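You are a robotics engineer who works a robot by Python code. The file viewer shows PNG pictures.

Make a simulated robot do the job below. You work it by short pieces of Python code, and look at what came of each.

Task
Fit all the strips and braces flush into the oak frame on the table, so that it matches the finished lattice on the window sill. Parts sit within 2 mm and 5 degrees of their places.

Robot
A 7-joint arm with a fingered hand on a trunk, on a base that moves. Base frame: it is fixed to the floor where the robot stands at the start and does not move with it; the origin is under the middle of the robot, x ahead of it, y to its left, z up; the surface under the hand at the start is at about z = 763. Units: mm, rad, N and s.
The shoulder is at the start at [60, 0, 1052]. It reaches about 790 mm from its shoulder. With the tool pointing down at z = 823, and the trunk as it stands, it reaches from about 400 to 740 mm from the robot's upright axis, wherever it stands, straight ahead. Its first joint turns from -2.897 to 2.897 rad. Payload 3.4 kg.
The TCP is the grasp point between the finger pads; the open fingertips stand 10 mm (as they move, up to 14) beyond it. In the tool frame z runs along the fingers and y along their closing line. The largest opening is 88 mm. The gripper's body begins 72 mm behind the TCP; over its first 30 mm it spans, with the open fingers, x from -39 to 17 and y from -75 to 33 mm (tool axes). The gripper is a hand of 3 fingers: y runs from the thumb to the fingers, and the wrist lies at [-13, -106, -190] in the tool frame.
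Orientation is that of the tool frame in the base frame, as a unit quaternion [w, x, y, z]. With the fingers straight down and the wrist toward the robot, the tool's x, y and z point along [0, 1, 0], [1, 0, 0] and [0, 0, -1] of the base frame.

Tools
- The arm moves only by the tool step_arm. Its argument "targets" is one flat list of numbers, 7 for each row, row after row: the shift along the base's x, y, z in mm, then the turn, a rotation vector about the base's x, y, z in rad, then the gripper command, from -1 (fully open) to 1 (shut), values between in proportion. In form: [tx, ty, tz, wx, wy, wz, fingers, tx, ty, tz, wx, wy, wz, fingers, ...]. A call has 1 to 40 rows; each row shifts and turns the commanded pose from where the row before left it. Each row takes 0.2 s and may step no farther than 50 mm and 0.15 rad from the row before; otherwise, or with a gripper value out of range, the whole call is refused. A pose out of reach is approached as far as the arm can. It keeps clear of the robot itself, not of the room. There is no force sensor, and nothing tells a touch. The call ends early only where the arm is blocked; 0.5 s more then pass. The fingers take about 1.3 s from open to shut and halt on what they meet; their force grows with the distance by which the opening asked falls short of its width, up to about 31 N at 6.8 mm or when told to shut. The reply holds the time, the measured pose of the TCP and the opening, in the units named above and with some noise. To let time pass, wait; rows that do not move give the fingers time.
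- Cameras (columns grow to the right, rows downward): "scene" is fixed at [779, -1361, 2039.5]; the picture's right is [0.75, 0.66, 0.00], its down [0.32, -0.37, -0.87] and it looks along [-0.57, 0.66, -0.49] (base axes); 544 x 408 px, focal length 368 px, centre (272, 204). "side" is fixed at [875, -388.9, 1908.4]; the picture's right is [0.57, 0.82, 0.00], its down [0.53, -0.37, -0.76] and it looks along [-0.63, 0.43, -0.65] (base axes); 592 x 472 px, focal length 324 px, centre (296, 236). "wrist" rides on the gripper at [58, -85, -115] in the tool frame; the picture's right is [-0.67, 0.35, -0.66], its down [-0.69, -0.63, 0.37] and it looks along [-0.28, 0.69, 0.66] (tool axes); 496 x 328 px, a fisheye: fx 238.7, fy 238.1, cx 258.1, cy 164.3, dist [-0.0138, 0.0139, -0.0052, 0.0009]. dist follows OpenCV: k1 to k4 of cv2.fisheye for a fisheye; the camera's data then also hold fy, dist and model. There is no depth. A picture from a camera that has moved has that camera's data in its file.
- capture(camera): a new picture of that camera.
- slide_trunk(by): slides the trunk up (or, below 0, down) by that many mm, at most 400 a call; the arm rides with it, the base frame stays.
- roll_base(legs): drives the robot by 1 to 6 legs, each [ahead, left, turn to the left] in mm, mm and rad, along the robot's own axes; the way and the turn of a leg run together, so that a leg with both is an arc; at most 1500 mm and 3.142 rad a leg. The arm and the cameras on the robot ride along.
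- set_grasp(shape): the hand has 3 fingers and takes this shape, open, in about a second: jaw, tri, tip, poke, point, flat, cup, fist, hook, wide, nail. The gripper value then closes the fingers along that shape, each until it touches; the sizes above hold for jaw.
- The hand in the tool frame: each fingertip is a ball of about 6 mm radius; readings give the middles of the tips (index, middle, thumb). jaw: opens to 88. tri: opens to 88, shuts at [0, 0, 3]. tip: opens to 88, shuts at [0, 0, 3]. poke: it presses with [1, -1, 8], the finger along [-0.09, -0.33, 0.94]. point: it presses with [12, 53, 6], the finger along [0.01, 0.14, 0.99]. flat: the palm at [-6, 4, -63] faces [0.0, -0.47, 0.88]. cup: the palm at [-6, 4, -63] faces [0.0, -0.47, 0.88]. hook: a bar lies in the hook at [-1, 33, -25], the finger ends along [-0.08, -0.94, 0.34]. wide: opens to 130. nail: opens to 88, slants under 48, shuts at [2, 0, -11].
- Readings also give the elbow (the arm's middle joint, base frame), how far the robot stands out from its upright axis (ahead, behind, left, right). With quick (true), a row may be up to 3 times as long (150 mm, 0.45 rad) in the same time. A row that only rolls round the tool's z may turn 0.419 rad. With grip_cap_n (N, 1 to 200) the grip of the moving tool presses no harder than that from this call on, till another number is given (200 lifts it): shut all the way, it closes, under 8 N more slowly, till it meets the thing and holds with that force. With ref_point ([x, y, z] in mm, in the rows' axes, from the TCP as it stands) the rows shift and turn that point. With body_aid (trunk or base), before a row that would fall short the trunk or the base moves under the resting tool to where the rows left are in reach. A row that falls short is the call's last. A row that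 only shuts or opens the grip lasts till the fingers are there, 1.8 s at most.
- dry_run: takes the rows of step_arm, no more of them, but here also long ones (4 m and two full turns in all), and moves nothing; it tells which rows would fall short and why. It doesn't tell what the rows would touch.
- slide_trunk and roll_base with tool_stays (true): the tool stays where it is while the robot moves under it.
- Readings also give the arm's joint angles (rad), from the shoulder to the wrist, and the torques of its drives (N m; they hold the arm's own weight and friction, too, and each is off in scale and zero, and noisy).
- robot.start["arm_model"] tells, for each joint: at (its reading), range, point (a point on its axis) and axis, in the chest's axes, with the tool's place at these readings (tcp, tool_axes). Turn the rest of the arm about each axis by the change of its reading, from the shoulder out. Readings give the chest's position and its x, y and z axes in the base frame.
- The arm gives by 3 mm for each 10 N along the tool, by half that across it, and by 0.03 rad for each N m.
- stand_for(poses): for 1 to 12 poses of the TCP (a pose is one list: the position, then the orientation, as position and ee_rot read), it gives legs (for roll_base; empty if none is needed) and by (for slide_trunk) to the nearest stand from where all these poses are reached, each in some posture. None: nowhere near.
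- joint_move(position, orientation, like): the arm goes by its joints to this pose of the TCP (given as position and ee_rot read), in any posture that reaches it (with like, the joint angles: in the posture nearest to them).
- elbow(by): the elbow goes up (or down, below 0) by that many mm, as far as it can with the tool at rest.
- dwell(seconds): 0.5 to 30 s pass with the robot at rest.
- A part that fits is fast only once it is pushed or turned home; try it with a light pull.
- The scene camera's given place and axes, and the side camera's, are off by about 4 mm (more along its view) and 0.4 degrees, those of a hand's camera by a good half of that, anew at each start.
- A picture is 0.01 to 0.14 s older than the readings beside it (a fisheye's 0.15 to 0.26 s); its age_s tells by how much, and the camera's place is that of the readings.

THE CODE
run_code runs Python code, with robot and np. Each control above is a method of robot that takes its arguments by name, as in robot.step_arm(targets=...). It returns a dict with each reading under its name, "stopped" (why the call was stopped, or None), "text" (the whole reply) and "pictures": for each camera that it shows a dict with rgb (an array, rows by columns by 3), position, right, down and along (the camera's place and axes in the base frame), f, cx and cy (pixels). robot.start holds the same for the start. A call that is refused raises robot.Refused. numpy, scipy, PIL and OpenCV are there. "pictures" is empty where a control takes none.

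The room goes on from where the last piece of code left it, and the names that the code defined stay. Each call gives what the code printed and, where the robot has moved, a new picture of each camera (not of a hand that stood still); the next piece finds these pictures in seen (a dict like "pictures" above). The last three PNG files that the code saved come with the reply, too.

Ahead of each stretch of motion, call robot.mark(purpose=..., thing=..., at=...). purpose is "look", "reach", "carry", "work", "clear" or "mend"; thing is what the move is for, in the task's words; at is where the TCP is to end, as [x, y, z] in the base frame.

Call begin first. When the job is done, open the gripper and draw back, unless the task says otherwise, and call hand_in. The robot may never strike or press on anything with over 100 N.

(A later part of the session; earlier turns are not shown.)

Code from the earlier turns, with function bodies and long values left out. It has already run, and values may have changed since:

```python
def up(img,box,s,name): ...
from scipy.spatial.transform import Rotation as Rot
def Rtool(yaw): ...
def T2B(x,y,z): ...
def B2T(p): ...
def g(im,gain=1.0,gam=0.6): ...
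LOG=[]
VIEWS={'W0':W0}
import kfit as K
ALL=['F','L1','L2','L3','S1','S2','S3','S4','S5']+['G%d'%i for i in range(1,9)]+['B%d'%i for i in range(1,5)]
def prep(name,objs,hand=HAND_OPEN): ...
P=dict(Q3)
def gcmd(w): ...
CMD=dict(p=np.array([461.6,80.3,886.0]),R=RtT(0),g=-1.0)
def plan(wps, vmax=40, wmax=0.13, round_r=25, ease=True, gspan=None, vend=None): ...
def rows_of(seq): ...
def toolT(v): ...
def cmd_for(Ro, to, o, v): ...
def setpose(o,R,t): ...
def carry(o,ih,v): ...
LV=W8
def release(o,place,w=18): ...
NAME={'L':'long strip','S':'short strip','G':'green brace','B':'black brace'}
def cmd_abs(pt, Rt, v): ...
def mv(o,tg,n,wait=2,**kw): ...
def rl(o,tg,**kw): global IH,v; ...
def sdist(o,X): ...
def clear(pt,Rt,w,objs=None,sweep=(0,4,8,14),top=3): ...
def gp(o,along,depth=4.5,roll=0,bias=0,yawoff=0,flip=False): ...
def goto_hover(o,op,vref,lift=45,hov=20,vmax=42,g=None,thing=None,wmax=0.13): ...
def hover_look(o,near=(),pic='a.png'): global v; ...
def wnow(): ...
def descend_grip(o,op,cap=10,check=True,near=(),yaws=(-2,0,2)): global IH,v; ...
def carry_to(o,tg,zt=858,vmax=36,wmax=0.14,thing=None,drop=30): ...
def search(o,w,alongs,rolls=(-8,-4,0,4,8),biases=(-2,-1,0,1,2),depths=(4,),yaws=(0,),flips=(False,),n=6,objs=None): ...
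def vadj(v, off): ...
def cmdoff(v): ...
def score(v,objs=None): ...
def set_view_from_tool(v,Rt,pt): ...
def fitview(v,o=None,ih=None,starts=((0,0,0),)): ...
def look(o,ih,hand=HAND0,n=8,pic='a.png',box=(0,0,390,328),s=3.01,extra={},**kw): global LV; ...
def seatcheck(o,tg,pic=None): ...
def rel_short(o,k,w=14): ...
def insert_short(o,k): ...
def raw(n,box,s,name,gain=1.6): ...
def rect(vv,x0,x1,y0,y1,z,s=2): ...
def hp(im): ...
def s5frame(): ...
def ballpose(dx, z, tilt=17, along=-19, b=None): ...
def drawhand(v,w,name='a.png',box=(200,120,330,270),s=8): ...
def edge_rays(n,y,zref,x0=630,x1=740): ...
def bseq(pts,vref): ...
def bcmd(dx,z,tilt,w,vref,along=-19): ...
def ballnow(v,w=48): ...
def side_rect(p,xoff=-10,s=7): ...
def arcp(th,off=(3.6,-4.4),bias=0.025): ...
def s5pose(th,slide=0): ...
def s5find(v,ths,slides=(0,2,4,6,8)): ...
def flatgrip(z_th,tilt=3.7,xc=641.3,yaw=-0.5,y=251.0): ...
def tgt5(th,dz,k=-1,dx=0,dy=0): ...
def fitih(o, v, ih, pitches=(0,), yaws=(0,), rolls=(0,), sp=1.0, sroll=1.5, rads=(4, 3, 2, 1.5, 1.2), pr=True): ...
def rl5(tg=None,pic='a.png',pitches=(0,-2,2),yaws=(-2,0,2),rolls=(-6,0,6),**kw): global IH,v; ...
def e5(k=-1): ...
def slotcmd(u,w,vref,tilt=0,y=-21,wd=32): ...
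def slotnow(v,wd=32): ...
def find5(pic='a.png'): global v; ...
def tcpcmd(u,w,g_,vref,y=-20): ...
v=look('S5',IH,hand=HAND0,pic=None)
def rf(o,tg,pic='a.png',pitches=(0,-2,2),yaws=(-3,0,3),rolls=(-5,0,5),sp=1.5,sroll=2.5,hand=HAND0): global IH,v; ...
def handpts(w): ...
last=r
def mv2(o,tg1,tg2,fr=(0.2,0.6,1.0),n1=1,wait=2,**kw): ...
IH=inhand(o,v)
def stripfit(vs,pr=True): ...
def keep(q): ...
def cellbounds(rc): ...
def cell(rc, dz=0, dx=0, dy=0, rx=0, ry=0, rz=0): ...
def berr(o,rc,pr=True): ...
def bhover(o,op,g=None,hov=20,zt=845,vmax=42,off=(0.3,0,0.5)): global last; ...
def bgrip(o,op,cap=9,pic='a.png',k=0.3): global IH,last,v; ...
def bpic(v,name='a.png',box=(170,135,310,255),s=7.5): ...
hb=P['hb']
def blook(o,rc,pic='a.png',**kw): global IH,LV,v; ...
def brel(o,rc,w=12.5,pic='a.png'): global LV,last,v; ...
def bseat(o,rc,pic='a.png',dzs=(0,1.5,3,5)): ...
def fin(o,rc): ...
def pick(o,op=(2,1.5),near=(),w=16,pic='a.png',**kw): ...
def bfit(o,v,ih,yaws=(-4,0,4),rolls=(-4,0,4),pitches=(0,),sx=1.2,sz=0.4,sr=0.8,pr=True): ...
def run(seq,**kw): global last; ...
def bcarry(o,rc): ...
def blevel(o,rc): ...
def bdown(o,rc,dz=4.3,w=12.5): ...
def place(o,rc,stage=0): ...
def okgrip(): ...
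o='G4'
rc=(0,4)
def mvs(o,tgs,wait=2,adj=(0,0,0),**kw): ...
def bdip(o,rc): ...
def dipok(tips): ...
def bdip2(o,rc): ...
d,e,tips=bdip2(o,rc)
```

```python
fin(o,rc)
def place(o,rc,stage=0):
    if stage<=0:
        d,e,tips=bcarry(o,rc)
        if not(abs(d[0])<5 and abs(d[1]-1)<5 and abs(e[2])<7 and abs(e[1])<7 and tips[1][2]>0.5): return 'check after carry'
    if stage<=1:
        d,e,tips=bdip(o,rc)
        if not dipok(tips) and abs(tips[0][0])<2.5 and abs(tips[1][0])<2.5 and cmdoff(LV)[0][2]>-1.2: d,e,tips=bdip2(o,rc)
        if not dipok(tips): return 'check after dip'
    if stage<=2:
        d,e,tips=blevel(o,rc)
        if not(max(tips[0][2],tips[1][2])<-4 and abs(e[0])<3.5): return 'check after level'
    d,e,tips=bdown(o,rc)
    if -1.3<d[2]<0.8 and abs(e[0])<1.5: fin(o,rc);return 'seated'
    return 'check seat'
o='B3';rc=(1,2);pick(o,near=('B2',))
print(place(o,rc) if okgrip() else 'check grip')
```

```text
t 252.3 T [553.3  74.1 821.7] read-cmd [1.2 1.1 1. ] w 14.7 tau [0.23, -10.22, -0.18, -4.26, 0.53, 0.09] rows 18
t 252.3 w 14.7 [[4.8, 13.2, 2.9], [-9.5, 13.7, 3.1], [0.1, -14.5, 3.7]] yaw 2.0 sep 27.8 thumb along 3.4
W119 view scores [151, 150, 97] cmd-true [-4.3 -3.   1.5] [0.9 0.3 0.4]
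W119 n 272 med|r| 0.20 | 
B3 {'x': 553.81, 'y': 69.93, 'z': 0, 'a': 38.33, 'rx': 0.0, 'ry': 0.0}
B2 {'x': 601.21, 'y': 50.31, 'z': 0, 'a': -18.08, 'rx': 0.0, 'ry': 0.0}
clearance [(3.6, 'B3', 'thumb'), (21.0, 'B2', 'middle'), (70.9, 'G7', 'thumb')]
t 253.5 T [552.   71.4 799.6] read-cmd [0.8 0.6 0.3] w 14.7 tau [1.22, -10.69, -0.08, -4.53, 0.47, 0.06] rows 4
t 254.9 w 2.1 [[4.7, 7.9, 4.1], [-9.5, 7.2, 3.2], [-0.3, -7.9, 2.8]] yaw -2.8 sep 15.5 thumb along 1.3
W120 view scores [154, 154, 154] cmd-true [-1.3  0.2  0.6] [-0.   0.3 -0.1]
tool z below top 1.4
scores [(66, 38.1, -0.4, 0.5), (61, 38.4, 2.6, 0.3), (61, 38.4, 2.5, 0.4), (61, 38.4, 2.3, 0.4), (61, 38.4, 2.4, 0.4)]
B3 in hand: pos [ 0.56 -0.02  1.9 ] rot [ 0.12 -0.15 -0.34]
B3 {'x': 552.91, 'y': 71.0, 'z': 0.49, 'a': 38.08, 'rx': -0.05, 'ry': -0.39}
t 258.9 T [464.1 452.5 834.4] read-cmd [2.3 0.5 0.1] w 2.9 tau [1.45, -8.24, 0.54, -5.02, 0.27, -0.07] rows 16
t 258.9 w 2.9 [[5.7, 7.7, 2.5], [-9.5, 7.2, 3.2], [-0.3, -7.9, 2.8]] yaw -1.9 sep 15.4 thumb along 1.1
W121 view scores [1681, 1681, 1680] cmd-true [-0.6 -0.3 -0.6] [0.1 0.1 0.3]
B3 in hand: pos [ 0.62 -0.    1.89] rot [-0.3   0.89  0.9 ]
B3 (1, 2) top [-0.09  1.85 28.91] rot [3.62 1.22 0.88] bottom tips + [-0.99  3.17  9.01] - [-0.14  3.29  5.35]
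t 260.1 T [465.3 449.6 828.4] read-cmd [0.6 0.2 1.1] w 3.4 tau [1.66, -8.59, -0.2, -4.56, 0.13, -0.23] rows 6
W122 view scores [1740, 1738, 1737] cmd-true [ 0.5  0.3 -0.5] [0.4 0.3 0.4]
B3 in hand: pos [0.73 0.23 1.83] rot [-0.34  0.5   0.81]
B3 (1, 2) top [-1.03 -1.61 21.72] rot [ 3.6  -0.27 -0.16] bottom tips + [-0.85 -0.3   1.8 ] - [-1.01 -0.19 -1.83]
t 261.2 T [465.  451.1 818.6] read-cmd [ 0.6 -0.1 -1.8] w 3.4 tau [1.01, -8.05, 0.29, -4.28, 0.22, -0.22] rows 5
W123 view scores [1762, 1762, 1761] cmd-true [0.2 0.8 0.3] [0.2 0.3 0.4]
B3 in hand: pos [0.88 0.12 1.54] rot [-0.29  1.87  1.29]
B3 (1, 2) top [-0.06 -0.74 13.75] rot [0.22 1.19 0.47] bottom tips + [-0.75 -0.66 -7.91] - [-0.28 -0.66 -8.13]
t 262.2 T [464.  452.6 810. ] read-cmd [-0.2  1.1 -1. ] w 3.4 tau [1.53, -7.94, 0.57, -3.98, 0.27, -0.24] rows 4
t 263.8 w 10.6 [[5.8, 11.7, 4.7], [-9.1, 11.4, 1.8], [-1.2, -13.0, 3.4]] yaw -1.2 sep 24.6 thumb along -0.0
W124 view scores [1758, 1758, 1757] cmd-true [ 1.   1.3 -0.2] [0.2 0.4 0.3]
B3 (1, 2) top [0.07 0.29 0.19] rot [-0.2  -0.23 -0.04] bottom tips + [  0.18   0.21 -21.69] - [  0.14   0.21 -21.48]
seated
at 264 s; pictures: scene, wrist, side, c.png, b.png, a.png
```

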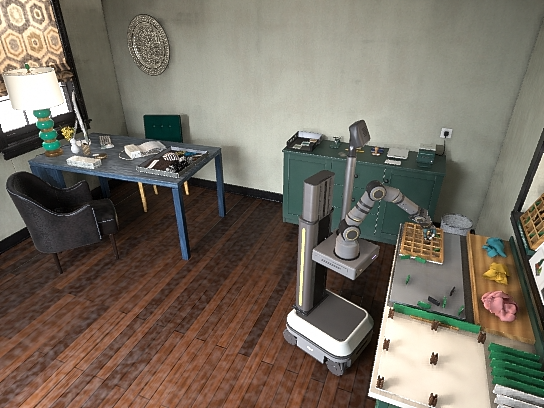

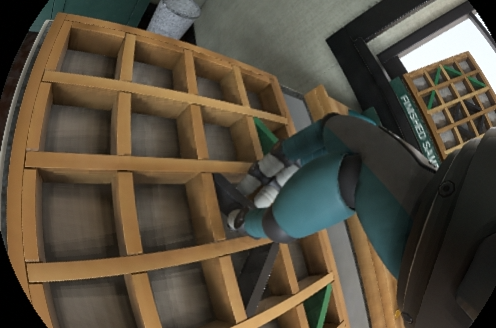

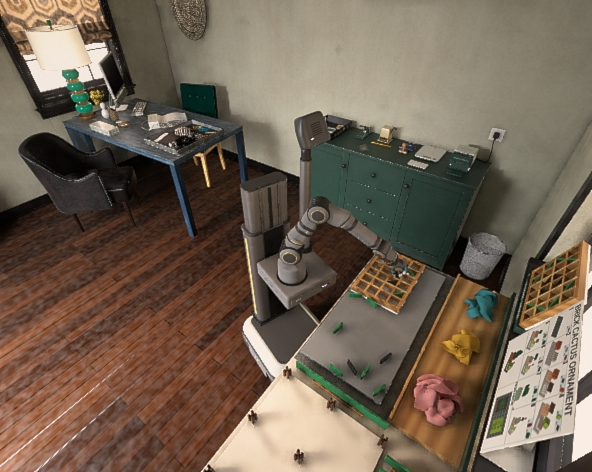

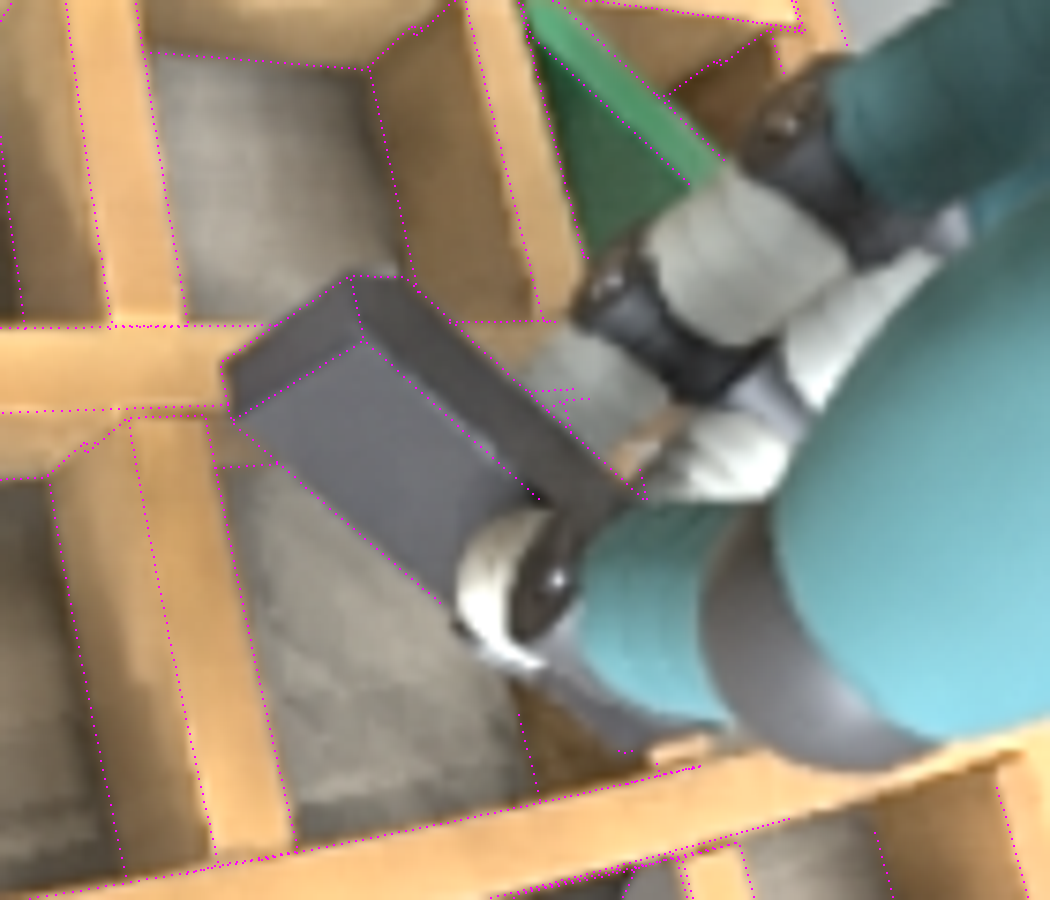

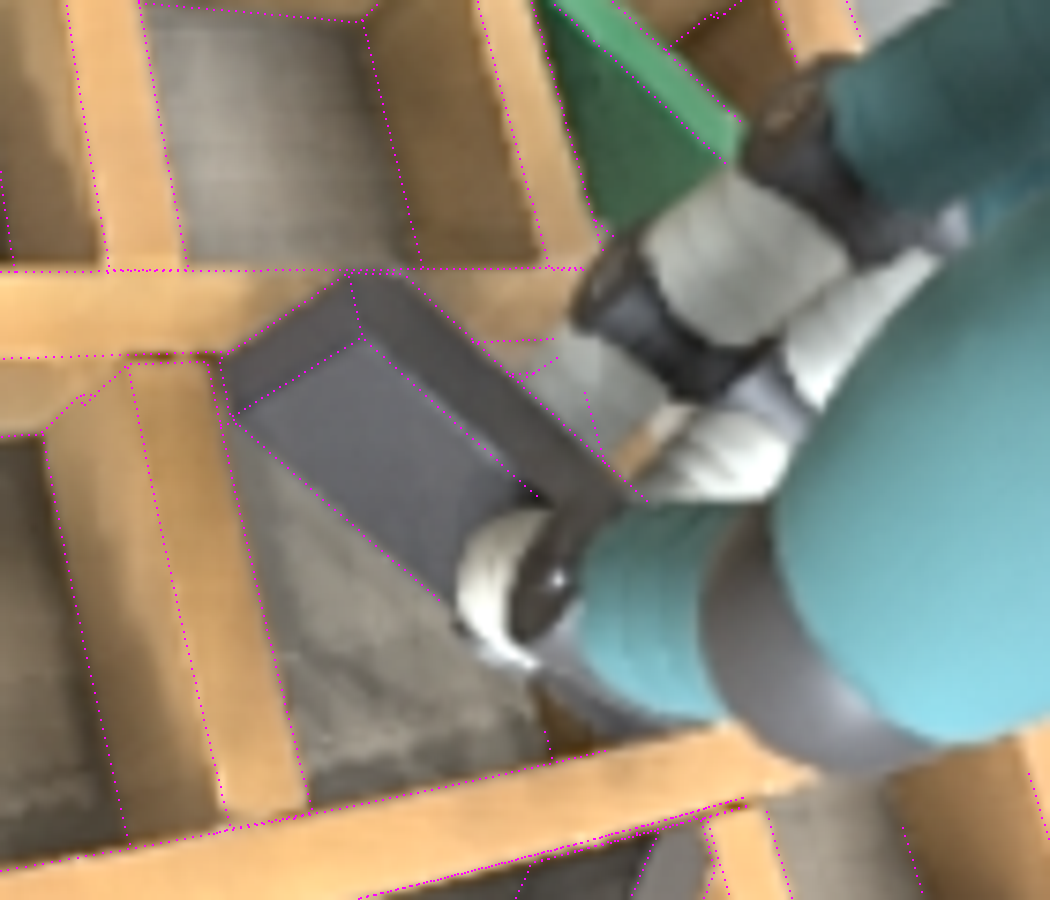

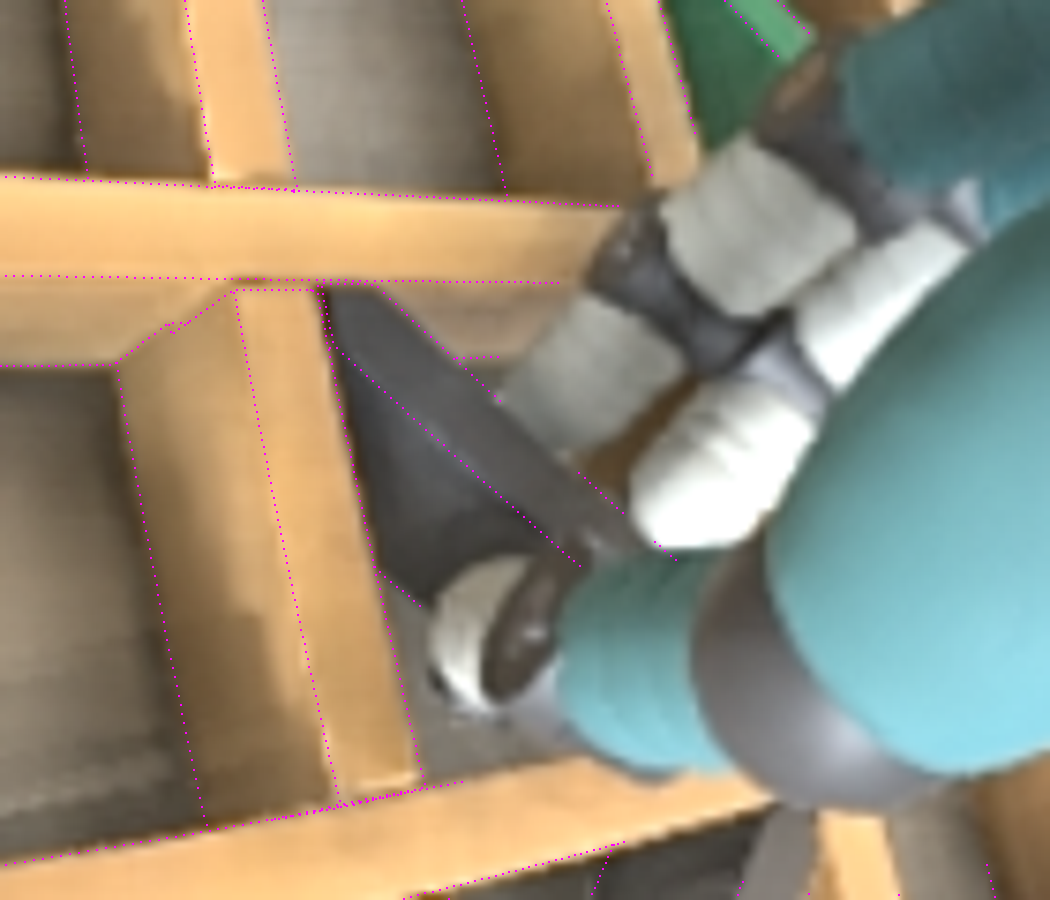

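```python
def bhover(o,op,g=None,hov=15,zt=845,vmax=42,off=(0.0,0,0.5)):
    global last
    pt,Rt=gp(o,*op);pc=pt+[0,0,hov+op[1]]+off;Rc=Rt;p0=CMD['p'].copy()
    d=pc-p0;d[2]=0;L=np.linalg.norm(d);u=d/L
    a=p0+u*min(15,L/4);a[2]=zt;b=pc-u*min(20,L/3);b[2]=zt-3
    seq=plan([(p0+[0,0,20],None,None),(a,None,None),(b,Rc,g),(pc,Rc,None)],vmax=vmax,round_r=15,wmax=0.13)
    t=robot.dry_run(targets=rows_of(seq+[(pc-[0,0,hov+op[1]],Rc,seq[-1][2])]))['text']
    if not t.startswith('every'): print(t);raise Exception('reach')
    robot.mark(purpose='reach',thing=NAME[o[0]],at=[float(x) for x in T2B(*pt)])
    last=run(seq+[seq[-1]]*3)
def pick(o,op=(2,1.5),near=(),w=16.5,pic='a.png',k=0.55,**kw):
    bhover(o,op,g=gcmd(w),**kw);a0=(P[o+'.x'],P[o+'.y'],P[o+'.a']);hover_look(o,near=near,pic='b.png')
    assert np.hypot(P[o+'.x']-a0[0],P[o+'.y']-a0[1])<2.5 and abs(P[o+'.a']-a0[2])<4,'moved?'
    assert np.abs(cmdoff(LV)[0]).max()<4,'offset'
    c=clear(*gp(o,*op),wnow());assert c[0][0]>2.0,c
    bgrip(o,op,pic=pic,k=k)
o='B2';rc=(2,2);pick(o)
print(place(o,rc) if okgrip() else 'check grip')
```

```text
t 267.8 T [602.7  52.  815.6] read-cmd [ 0.8 -0.2 -0.1] w 13.2 tau [0.4, -10.06, -1.49, -4.64, 0.11, -0.39] rows 17
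W125 view scores [143, 142, 141] cmd-true [-1.4  0.6 -0.2] [ 0.   0.1 -0.1]
W125 n 204 med|r| 0.20 | 
B2 {'x': 601.08, 'y': 50.41, 'z': 0, 'a': -18.13, 'rx': 0.0, 'ry': 0.0}
clearance [(3.9, 'B2', 'thumb'), (63.3, 'G7', 'middle'), (70.9, 'G8', 'middle')]
t 269.0 T [602.3  52.9 798.2] read-cmd [ 1.3  0.3 -0.6] w 13.2 tau [1.13, -10.02, -0.92, -3.97, 0.25, -0.36] rows 4
t 270.3 w 1.8 [[3.7, 7.8, 3.4], [-8.5, 9.8, 2.9], [0.7, -8.0, 3.1]] yaw 9.3 sep 16.1 thumb along 5.8
W126 view scores [99, 99, 98] cmd-true [-1.1 -0.7  0.4] [ 0.1  0.1 -0.2]
tool z below top 1.8
scores [(64, -16.8, 2.7, 0.5), (64, -16.9, 2.6, 0.5), (64, -16.8, 2.8, 0.4), (64, -16.9, 2.8, 0.4), (64, -16.8, 2.9, 0.4)]
B2 in hand: pos [ 1.99 -2.7   2.23] rot [-0.03  2.85  1.14]
B2 {'x': 603.15, 'y': 50.09, 'z': 0.45, 'a': -16.83, 'rx': -0.07, 'ry': 2.71}
t 275.0 T [415.7 453.5 832.5] read-cmd [ 1.3 -0.5 -1.4] w 1.2 tau [1.05, -7.83, -2.48, -3.87, -0.44, 0.1] rows 17
t 275.0 w 1.2 [[4.8, 7.2, 2.6], [-10.0, 8.1, 2.0], [0.7, -8.0, 3.1]] yaw 3.5 sep 15.4 thumb along 4.2
W127 view scores [1863, 1862, 1861] cmd-true [ 0.  -0.8  2.1] [ 0.1 -0.1  0. ]
B2 in hand: pos [ 1.1  -2.93  2.04] rot [-0.21  2.15  0.43]
B2 (2, 2) top [-1.78  0.1  25.79] rot [ 3.83 -0.52 -0.91] bottom tips + [-1.12  1.49  6.  ] - [-2.02  1.62  2.13]
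t 276.2 T [413.4 451.6 826. ] read-cmd [-0.7  0.4 -1.9] w 1.4 tau [0.77, -7.67, -2.14, -3.47, -0.32, 0.24] rows 6
W128 view scores [1914, 1914, 1911] cmd-true [-0.3 -0.4  0.5] [0.1 0.  0.3]
B2 in hand: pos [ 1.11 -2.86  2.07] rot [0.36 1.97 0.32]
B2 (2, 2) top [ 0.48 -2.19 21.35] rot [ 4.56 -0.28 -0.4 ] bottom tips + [ 0.79 -0.55  1.94] - [ 0.39 -0.36 -2.66]
t 277.3 T [414.9 452.5 820.5] read-cmd [-0.1 -0.4 -0.6] w 1.4 tau [0.96, -7.85, -2.39, -3.78, -0.38, 0.03] rows 5
W129 view scores [1970, 1970, 1969] cmd-true [-0.2  0.3 -0.5] [ 0.3 -0.1  0.3]
B2 in hand: pos [ 1.09 -2.76  2.03] rot [0.18 1.75 0.39]
B2 (2, 2) top [ 0.37 -0.55 15.8 ] rot [-0.34 -0.24  0.07] bottom tips + [ 0.43 -0.68 -6.15] - [ 0.5  -0.68 -5.81]
t 278.3 T [413.3 452.  809.8] read-cmd [-1.8 -1.3  0.2] w 1.4 tau [1.18, -7.67, -2.36, -3.2, -0.29, 0.08] rows 4
t 279.9 w 12.1 [[5.2, 12.5, 4.5], [-9.7, 12.6, 2.7], [-0.5, -14.0, 2.4]] yaw 0.4 sep 26.5 thumb along 1.9
W130 view scores [1913, 1913, 1912] cmd-true [ 0.3 -0.3 -0.7] [0.3 0.  0.3]
B2 (2, 2) top [0.13 0.28 0.46] rot [-0.77  0.66  0.18] bottom tips + [ -0.21  -0.02 -21.7 ] - [ -0.03  -0.01 -20.92]
seated
at 280 s; pictures: scene, wrist, side, c.png, b.png, a.png
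```

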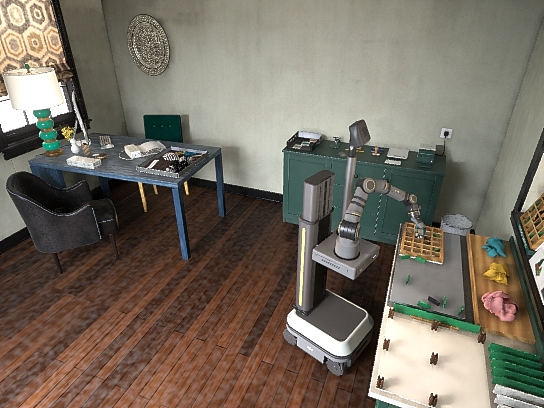

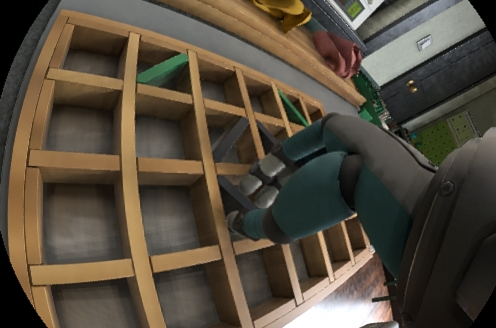

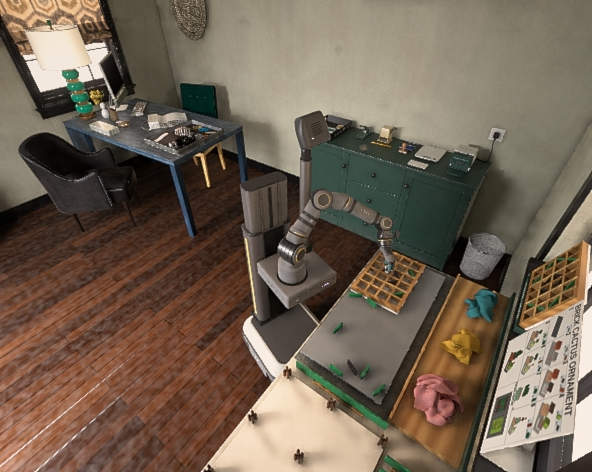

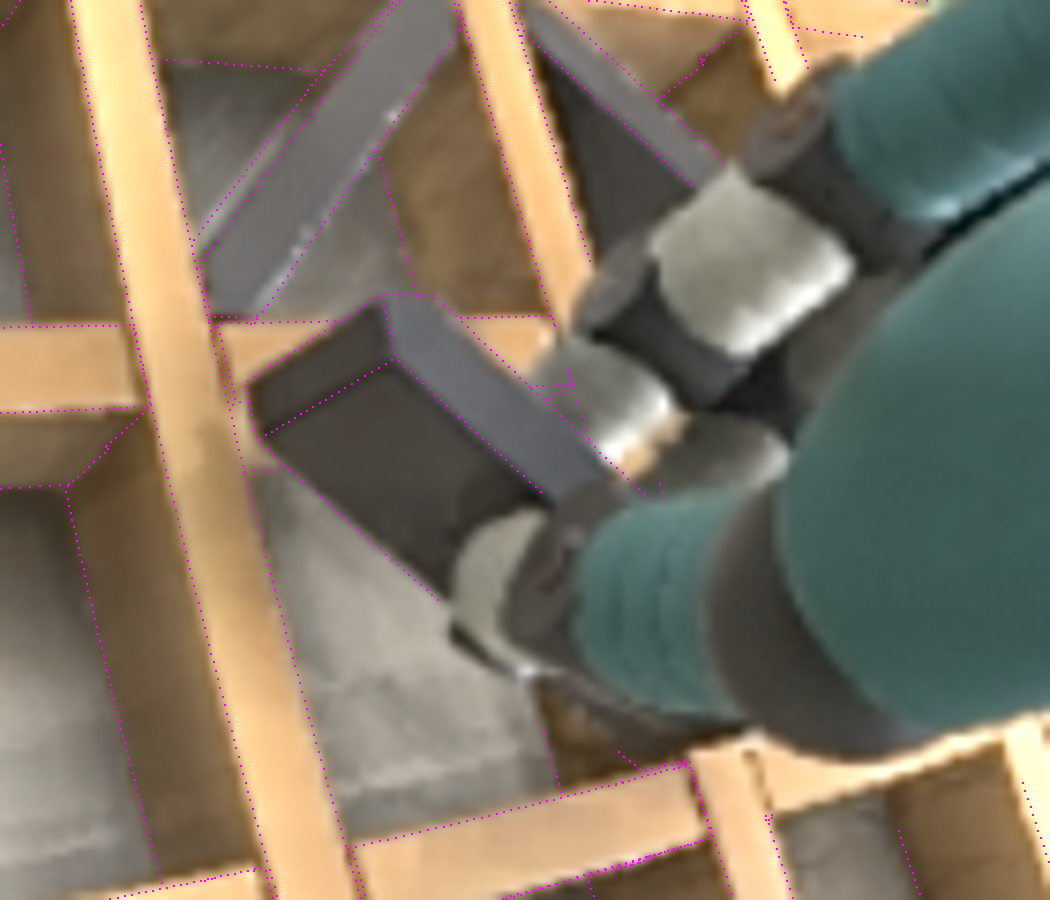

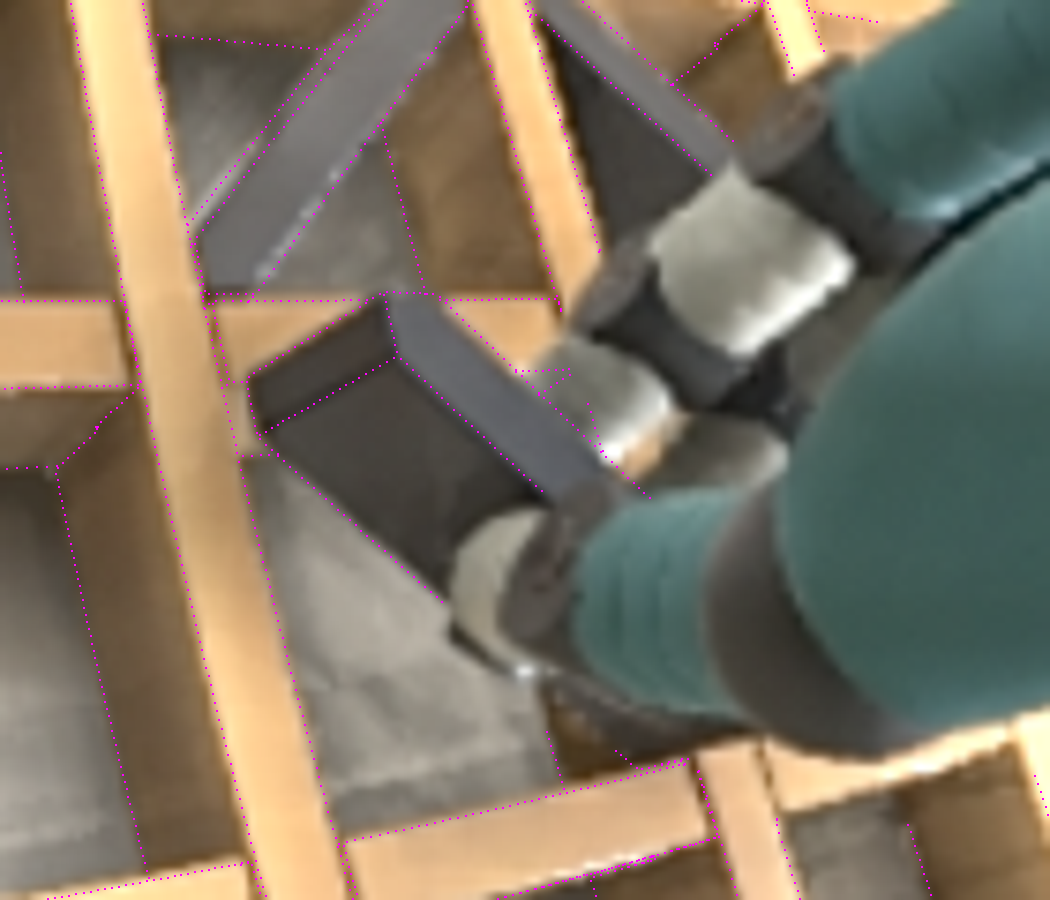

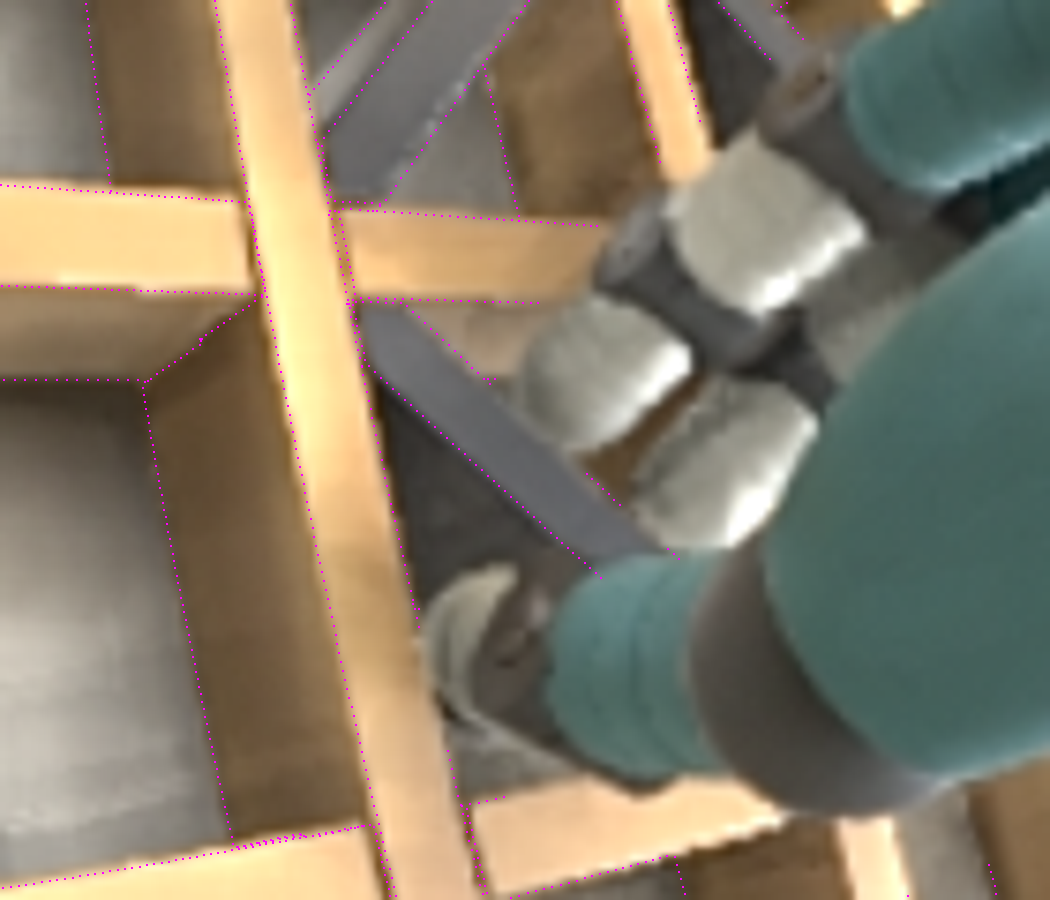

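```python
o='G5';rc=(2,0);pick(o)
print(place(o,rc) if okgrip() else 'check grip')
```

```text
t 283.9 T [391.4  55.9 814.5] read-cmd [-1.3 -1.8 -1.2] w 16.5 tau [0.61, 5.0, 4.9, -3.12, -0.15, -0.34] rows 16
W131 view scores [143, 143, 143] cmd-true [1.5 1.4 0.1] [0.1 0.3 0.3]
W131 n 188 med|r| 0.13 | 
G5 {'x': 392.58, 'y': 55.7, 'z': 0, 'a': -7.07, 'rx': 0.0, 'ry': 0.0}
clearance [(4.4, 'G5', 'thumb'), (103.4, 'B4', 'middle'), (132.8, 'G6', 'middle')]
t 285.3 T [394.1  58.8 797.9] read-cmd [ 0.4  0.4 -1. ] w 16.5 tau [0.5, 5.61, 4.56, -2.29, -0.19, -0.34] rows 4
t 286.8 w 3.5 [[4.5, 6.5, 4.2], [-8.2, 7.5, 3.5], [0.6, -10.5, 2.0]] yaw 4.5 sep 17.3 thumb along 3.8
W132 view scores [53, 49, 49] cmd-true [ 0.   0.6 -0.5] [ 0.  -0.   0.1]
tool z below top 0.7
scores [(70, -6.6, 2.1, 0.4), (70, -6.6, 2.1, 0.4), (70, -6.6, 2.0, 0.4), (70, -6.6, 2.0, 0.4), (69, -6.6, 2.0, 0.4)]
G5 in hand: pos [ 0.24 -3.93  1.18] rot [0.91 2.07 0.66]
G5 {'x': 393.32, 'y': 53.88, 'z': 0.45, 'a': -6.55, 'rx': 0.9, 'ry': 2.07}
t 291.2 T [416.5 554.4 834.1] read-cmd [ 0.6 -0.5 -0. ] w 3.2 tau [1.17, -11.38, -2.95, -3.69, -0.42, 0.01] rows 19
t 291.2 w 3.2 [[3.6, 5.9, 4.1], [-8.2, 7.5, 3.5], [0.6, -10.5, 2.0]] yaw 7.7 sep 16.7 thumb along 5.2
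W133 view scores [1011, 1010, 1009] cmd-true [-0.8 -0.4  0.1] [ 0.3  0.1 -0.1]
G5 in hand: pos [ 0.35 -4.05  1.42] rot [-0.1   3.65  0.5 ]
G5 (2, 0) top [ 0.04  2.16 27.32] rot [2.89 1.29 0.16] bottom tips + [-0.51  3.22  7.03] - [-0.38  3.29  4.12]
t 292.5 T [411.7 552.2 829.3] read-cmd [-1.2  0.4  1.1] w 3.2 tau [0.77, -10.66, -2.71, -3.92, -0.35, 0.22] rows 6
W134 view scores [1048, 1048, 1048] cmd-true [-0.8 -0.1 -0.2] [ 0.2 -0.   0.2]
G5 in hand: pos [ 0.38 -3.93  1.53] rot [-0.64  3.76  0.65]
G5 (2, 0) top [ 0.17 -2.33 21.81] rot [ 3.45  0.3  -0.16] bottom tips + [ 0.14 -1.07  1.81] - [-0.03 -0.97 -1.67]
t 293.6 T [414.4 554.5 822.5] read-cmd [0.1 0.9 1.5] w 3.4 tau [0.7, -10.05, -1.75, -3.44, -0.04, 0.42] rows 5
W135 view scores [1025, 1024, 1024] cmd-true [-0.8 -0.1 -1.8] [ 0.3 -0.1  0.3]
G5 in hand: pos [ 1.   -3.04  1.4 ] rot [-1.6   3.27  6.22]
G5 (2, 0) top [ 0.69  0.9  16.25] rot [-1.27 -0.52  5.35] bottom tips + [-1.78  0.3  -6.18] - [ 3.6   0.57 -4.87]
t 294.6 T [413.7 554.  813.3] read-cmd [-0.   0.5  4.3] w 3.6 tau [0.32, -7.66, -0.2, -1.08, 0.84, 0.32] rows 4
t 296.1 w 10.5 [[4.7, 10.5, 4.3], [-8.3, 11.1, 3.2], [0.2, -12.4, 2.6]] yaw 2.6 sep 23.1 thumb along 3.1
W136 view scores [932, 931, 930] cmd-true [-0.6  0.2 -0.6] [ 0.2 -0.1  0.3]
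G5 (2, 0) top [0.08 0.19 5.03] rot [ 0.22 -0.65 -0.25] bottom tips + [  0.45   0.28 -16.63] - [  0.2    0.28 -16.86]
check seat
at 296 s; pictures: scene, wrist, side, c.png, b.png, a.png
```

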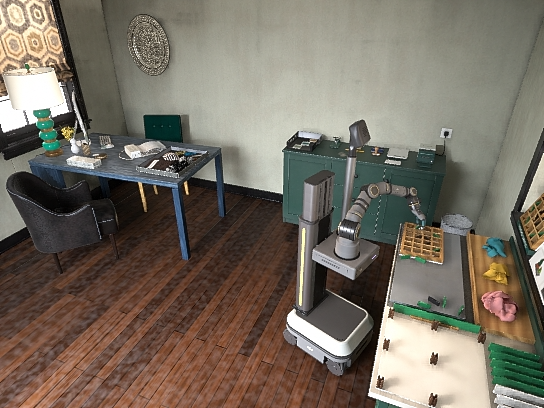

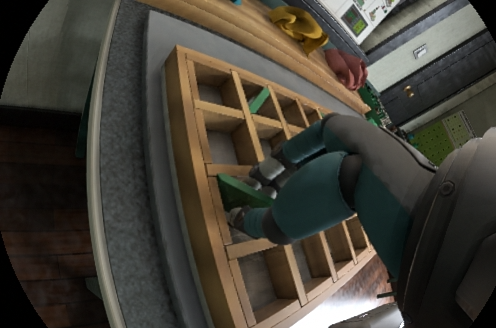

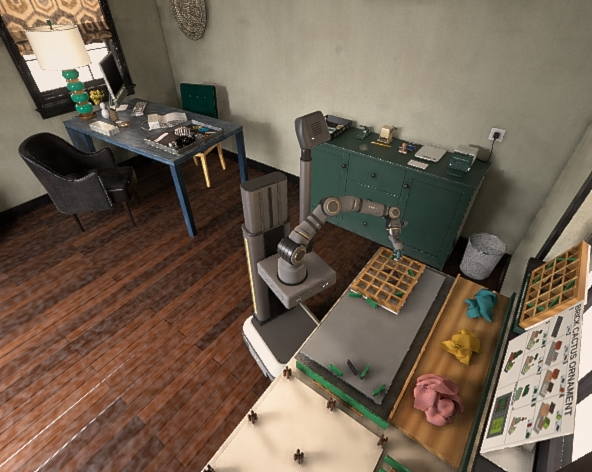

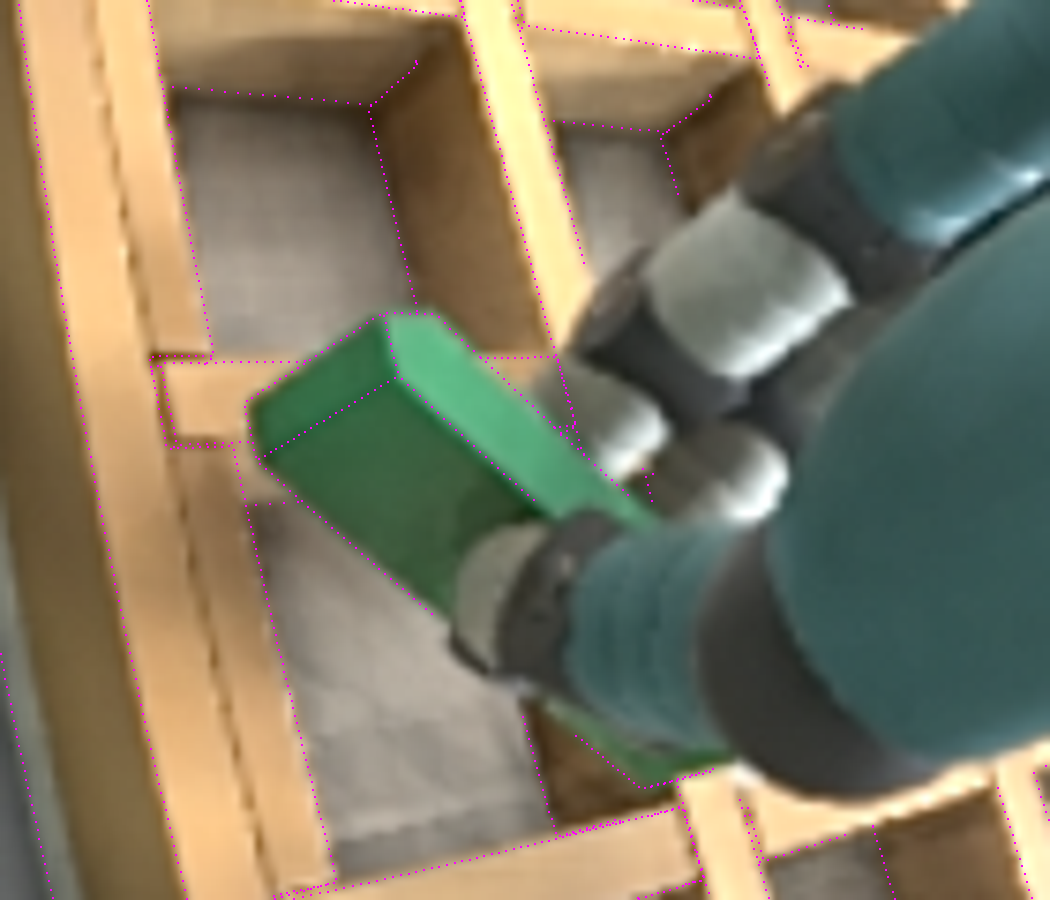

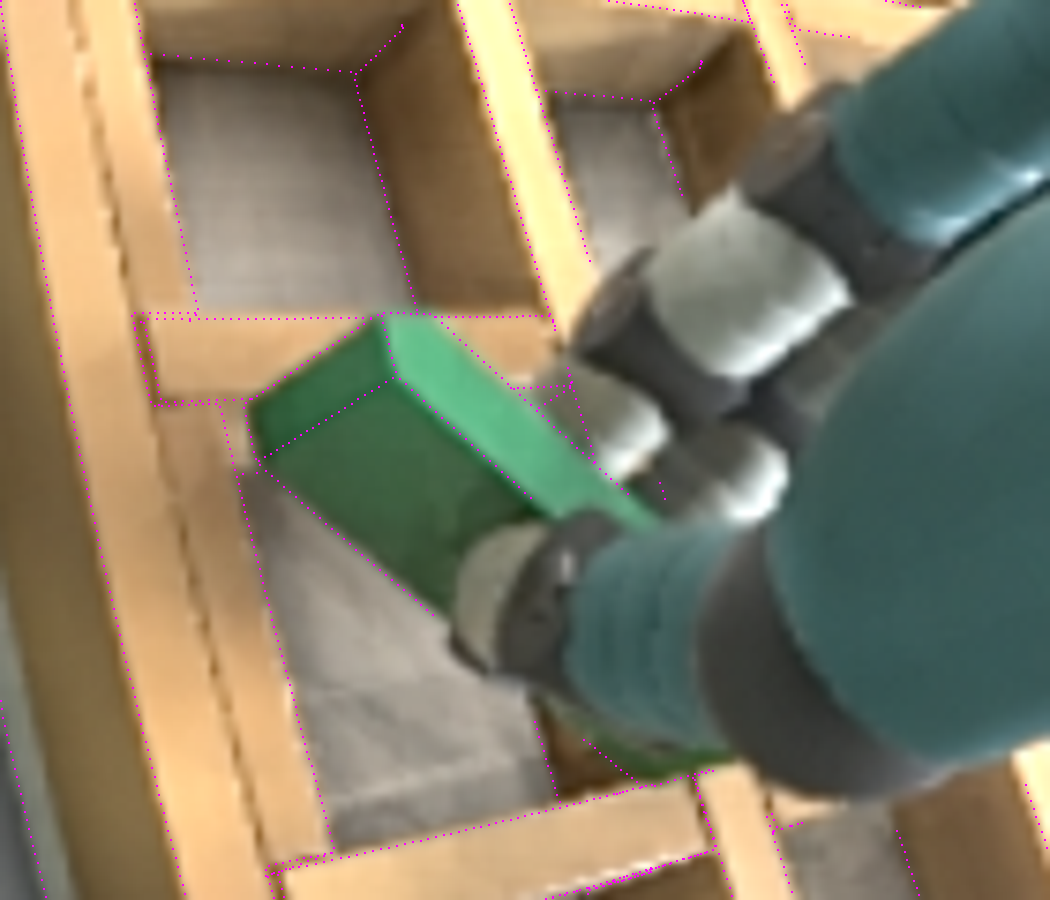

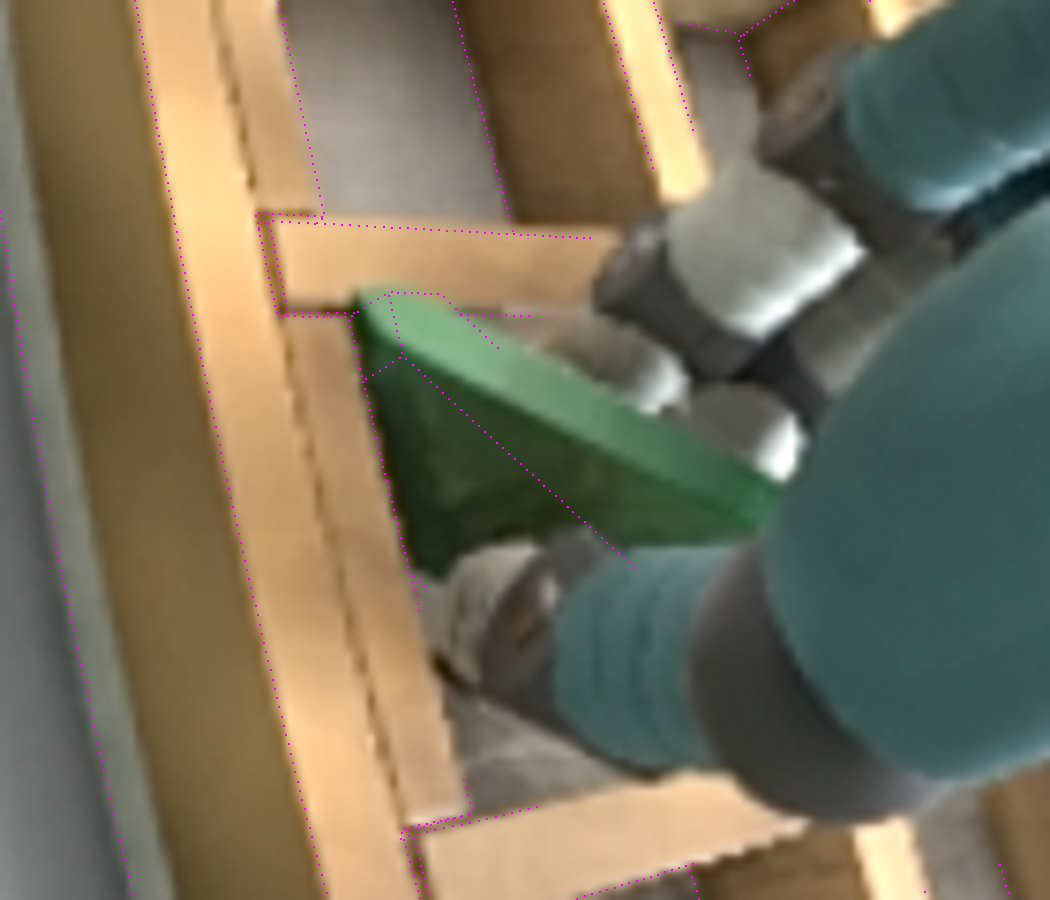

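```python
def bwild(o,rc,v,cands,pic='a.png'):
    res=[]
    for c in cands:
        setpose(o,*c);f={o+'.'+k:(P[o+'.'+k],s) for k,s in (('x',1.5),('y',1.5),('z',2),('a',2.5),('rx',5),('ry',3))}
        K.fit([v],P,f,rads=(4,3,2.2,1.6,1.2),only=[o],verbose=False);S=K.measure(v,K.samples(v,P,[o],step=1.0),1.5)
        res.append((sum((s['w']*np.exp(-.5*(s['off']/.35)**2)).sum()-0.3*len(s['w']) for s in S),{k:P[k] for k in f}))
    res.sort(key=lambda x:-x[0]);print([(round(x[0]),round(x[1][o+'.rx'],1),round(x[1][o+'.z']-P['F.z'],1)) for x in res[:8]]);P.update(res[0][1]);out=berr(o,rc)
    if pic:bpic(v,pic)
    return out
prep(v['name'],ALL,np.array([(430,600),(450,560),(520,535),(570,520),(620,540),(760,530),(790,470),(900,300),(1100,100),(2500,0),(2500,1500),(1600,1500),(1000,800),(850,830),(690,780),(640,785),(480,700),(432,660)],float)/7.5+[170,135])
cands=[cell(rc,dz,dy=dy,rx=rx) for rx,dz,dy in [(-12,14,-2),(-16,13,-3),(-16,13,-6),(-20,12,-4),(-20,12,-7),(-20,14,-6),(-24,11,-6),(-24,13,-8),(-28,11,-8)]]
bwild(o,rc,v,cands);up(g(v['rgb'],1.7,.8),(170,135,310,255),7.5,'b.png');up(g(VIEWS['W135']['rgb'],1.7,.8),(170,135,310,255),7.5,'c.png')
Ro,to=cell(rc);Rt,pt=toolT(v)
for nm,q in zip(('index','middle','thumb'),last['fingertips']): print(nm,np.round(Ro.T@(pt+Rt@q-to),1))
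```

```text
[(40, -22.1, 12.4), (40, -22.6, 12.3), (40, -21.7, 11.9), (39, -22.8, 12.0), (39, -21.4, 12.6), (15, -25.3, 6.6), (15, -24.3, 7.1), (13, -22.7, 8.6)]
G5 (2, 0) top [ 1.57  3.96 12.76] rot [-21.97  11.47  -1.2 ] bottom tips + [ -3.25  -6.19 -17.82] - [-2.23 -1.99  3.79]
index [10.4  7.8 -1.9]
middle [10.7 -5.3 -0.9]
thumb [-12.6   3.6  -1.8]
at 296 s; pictures: a.png, b.png, c.png
```

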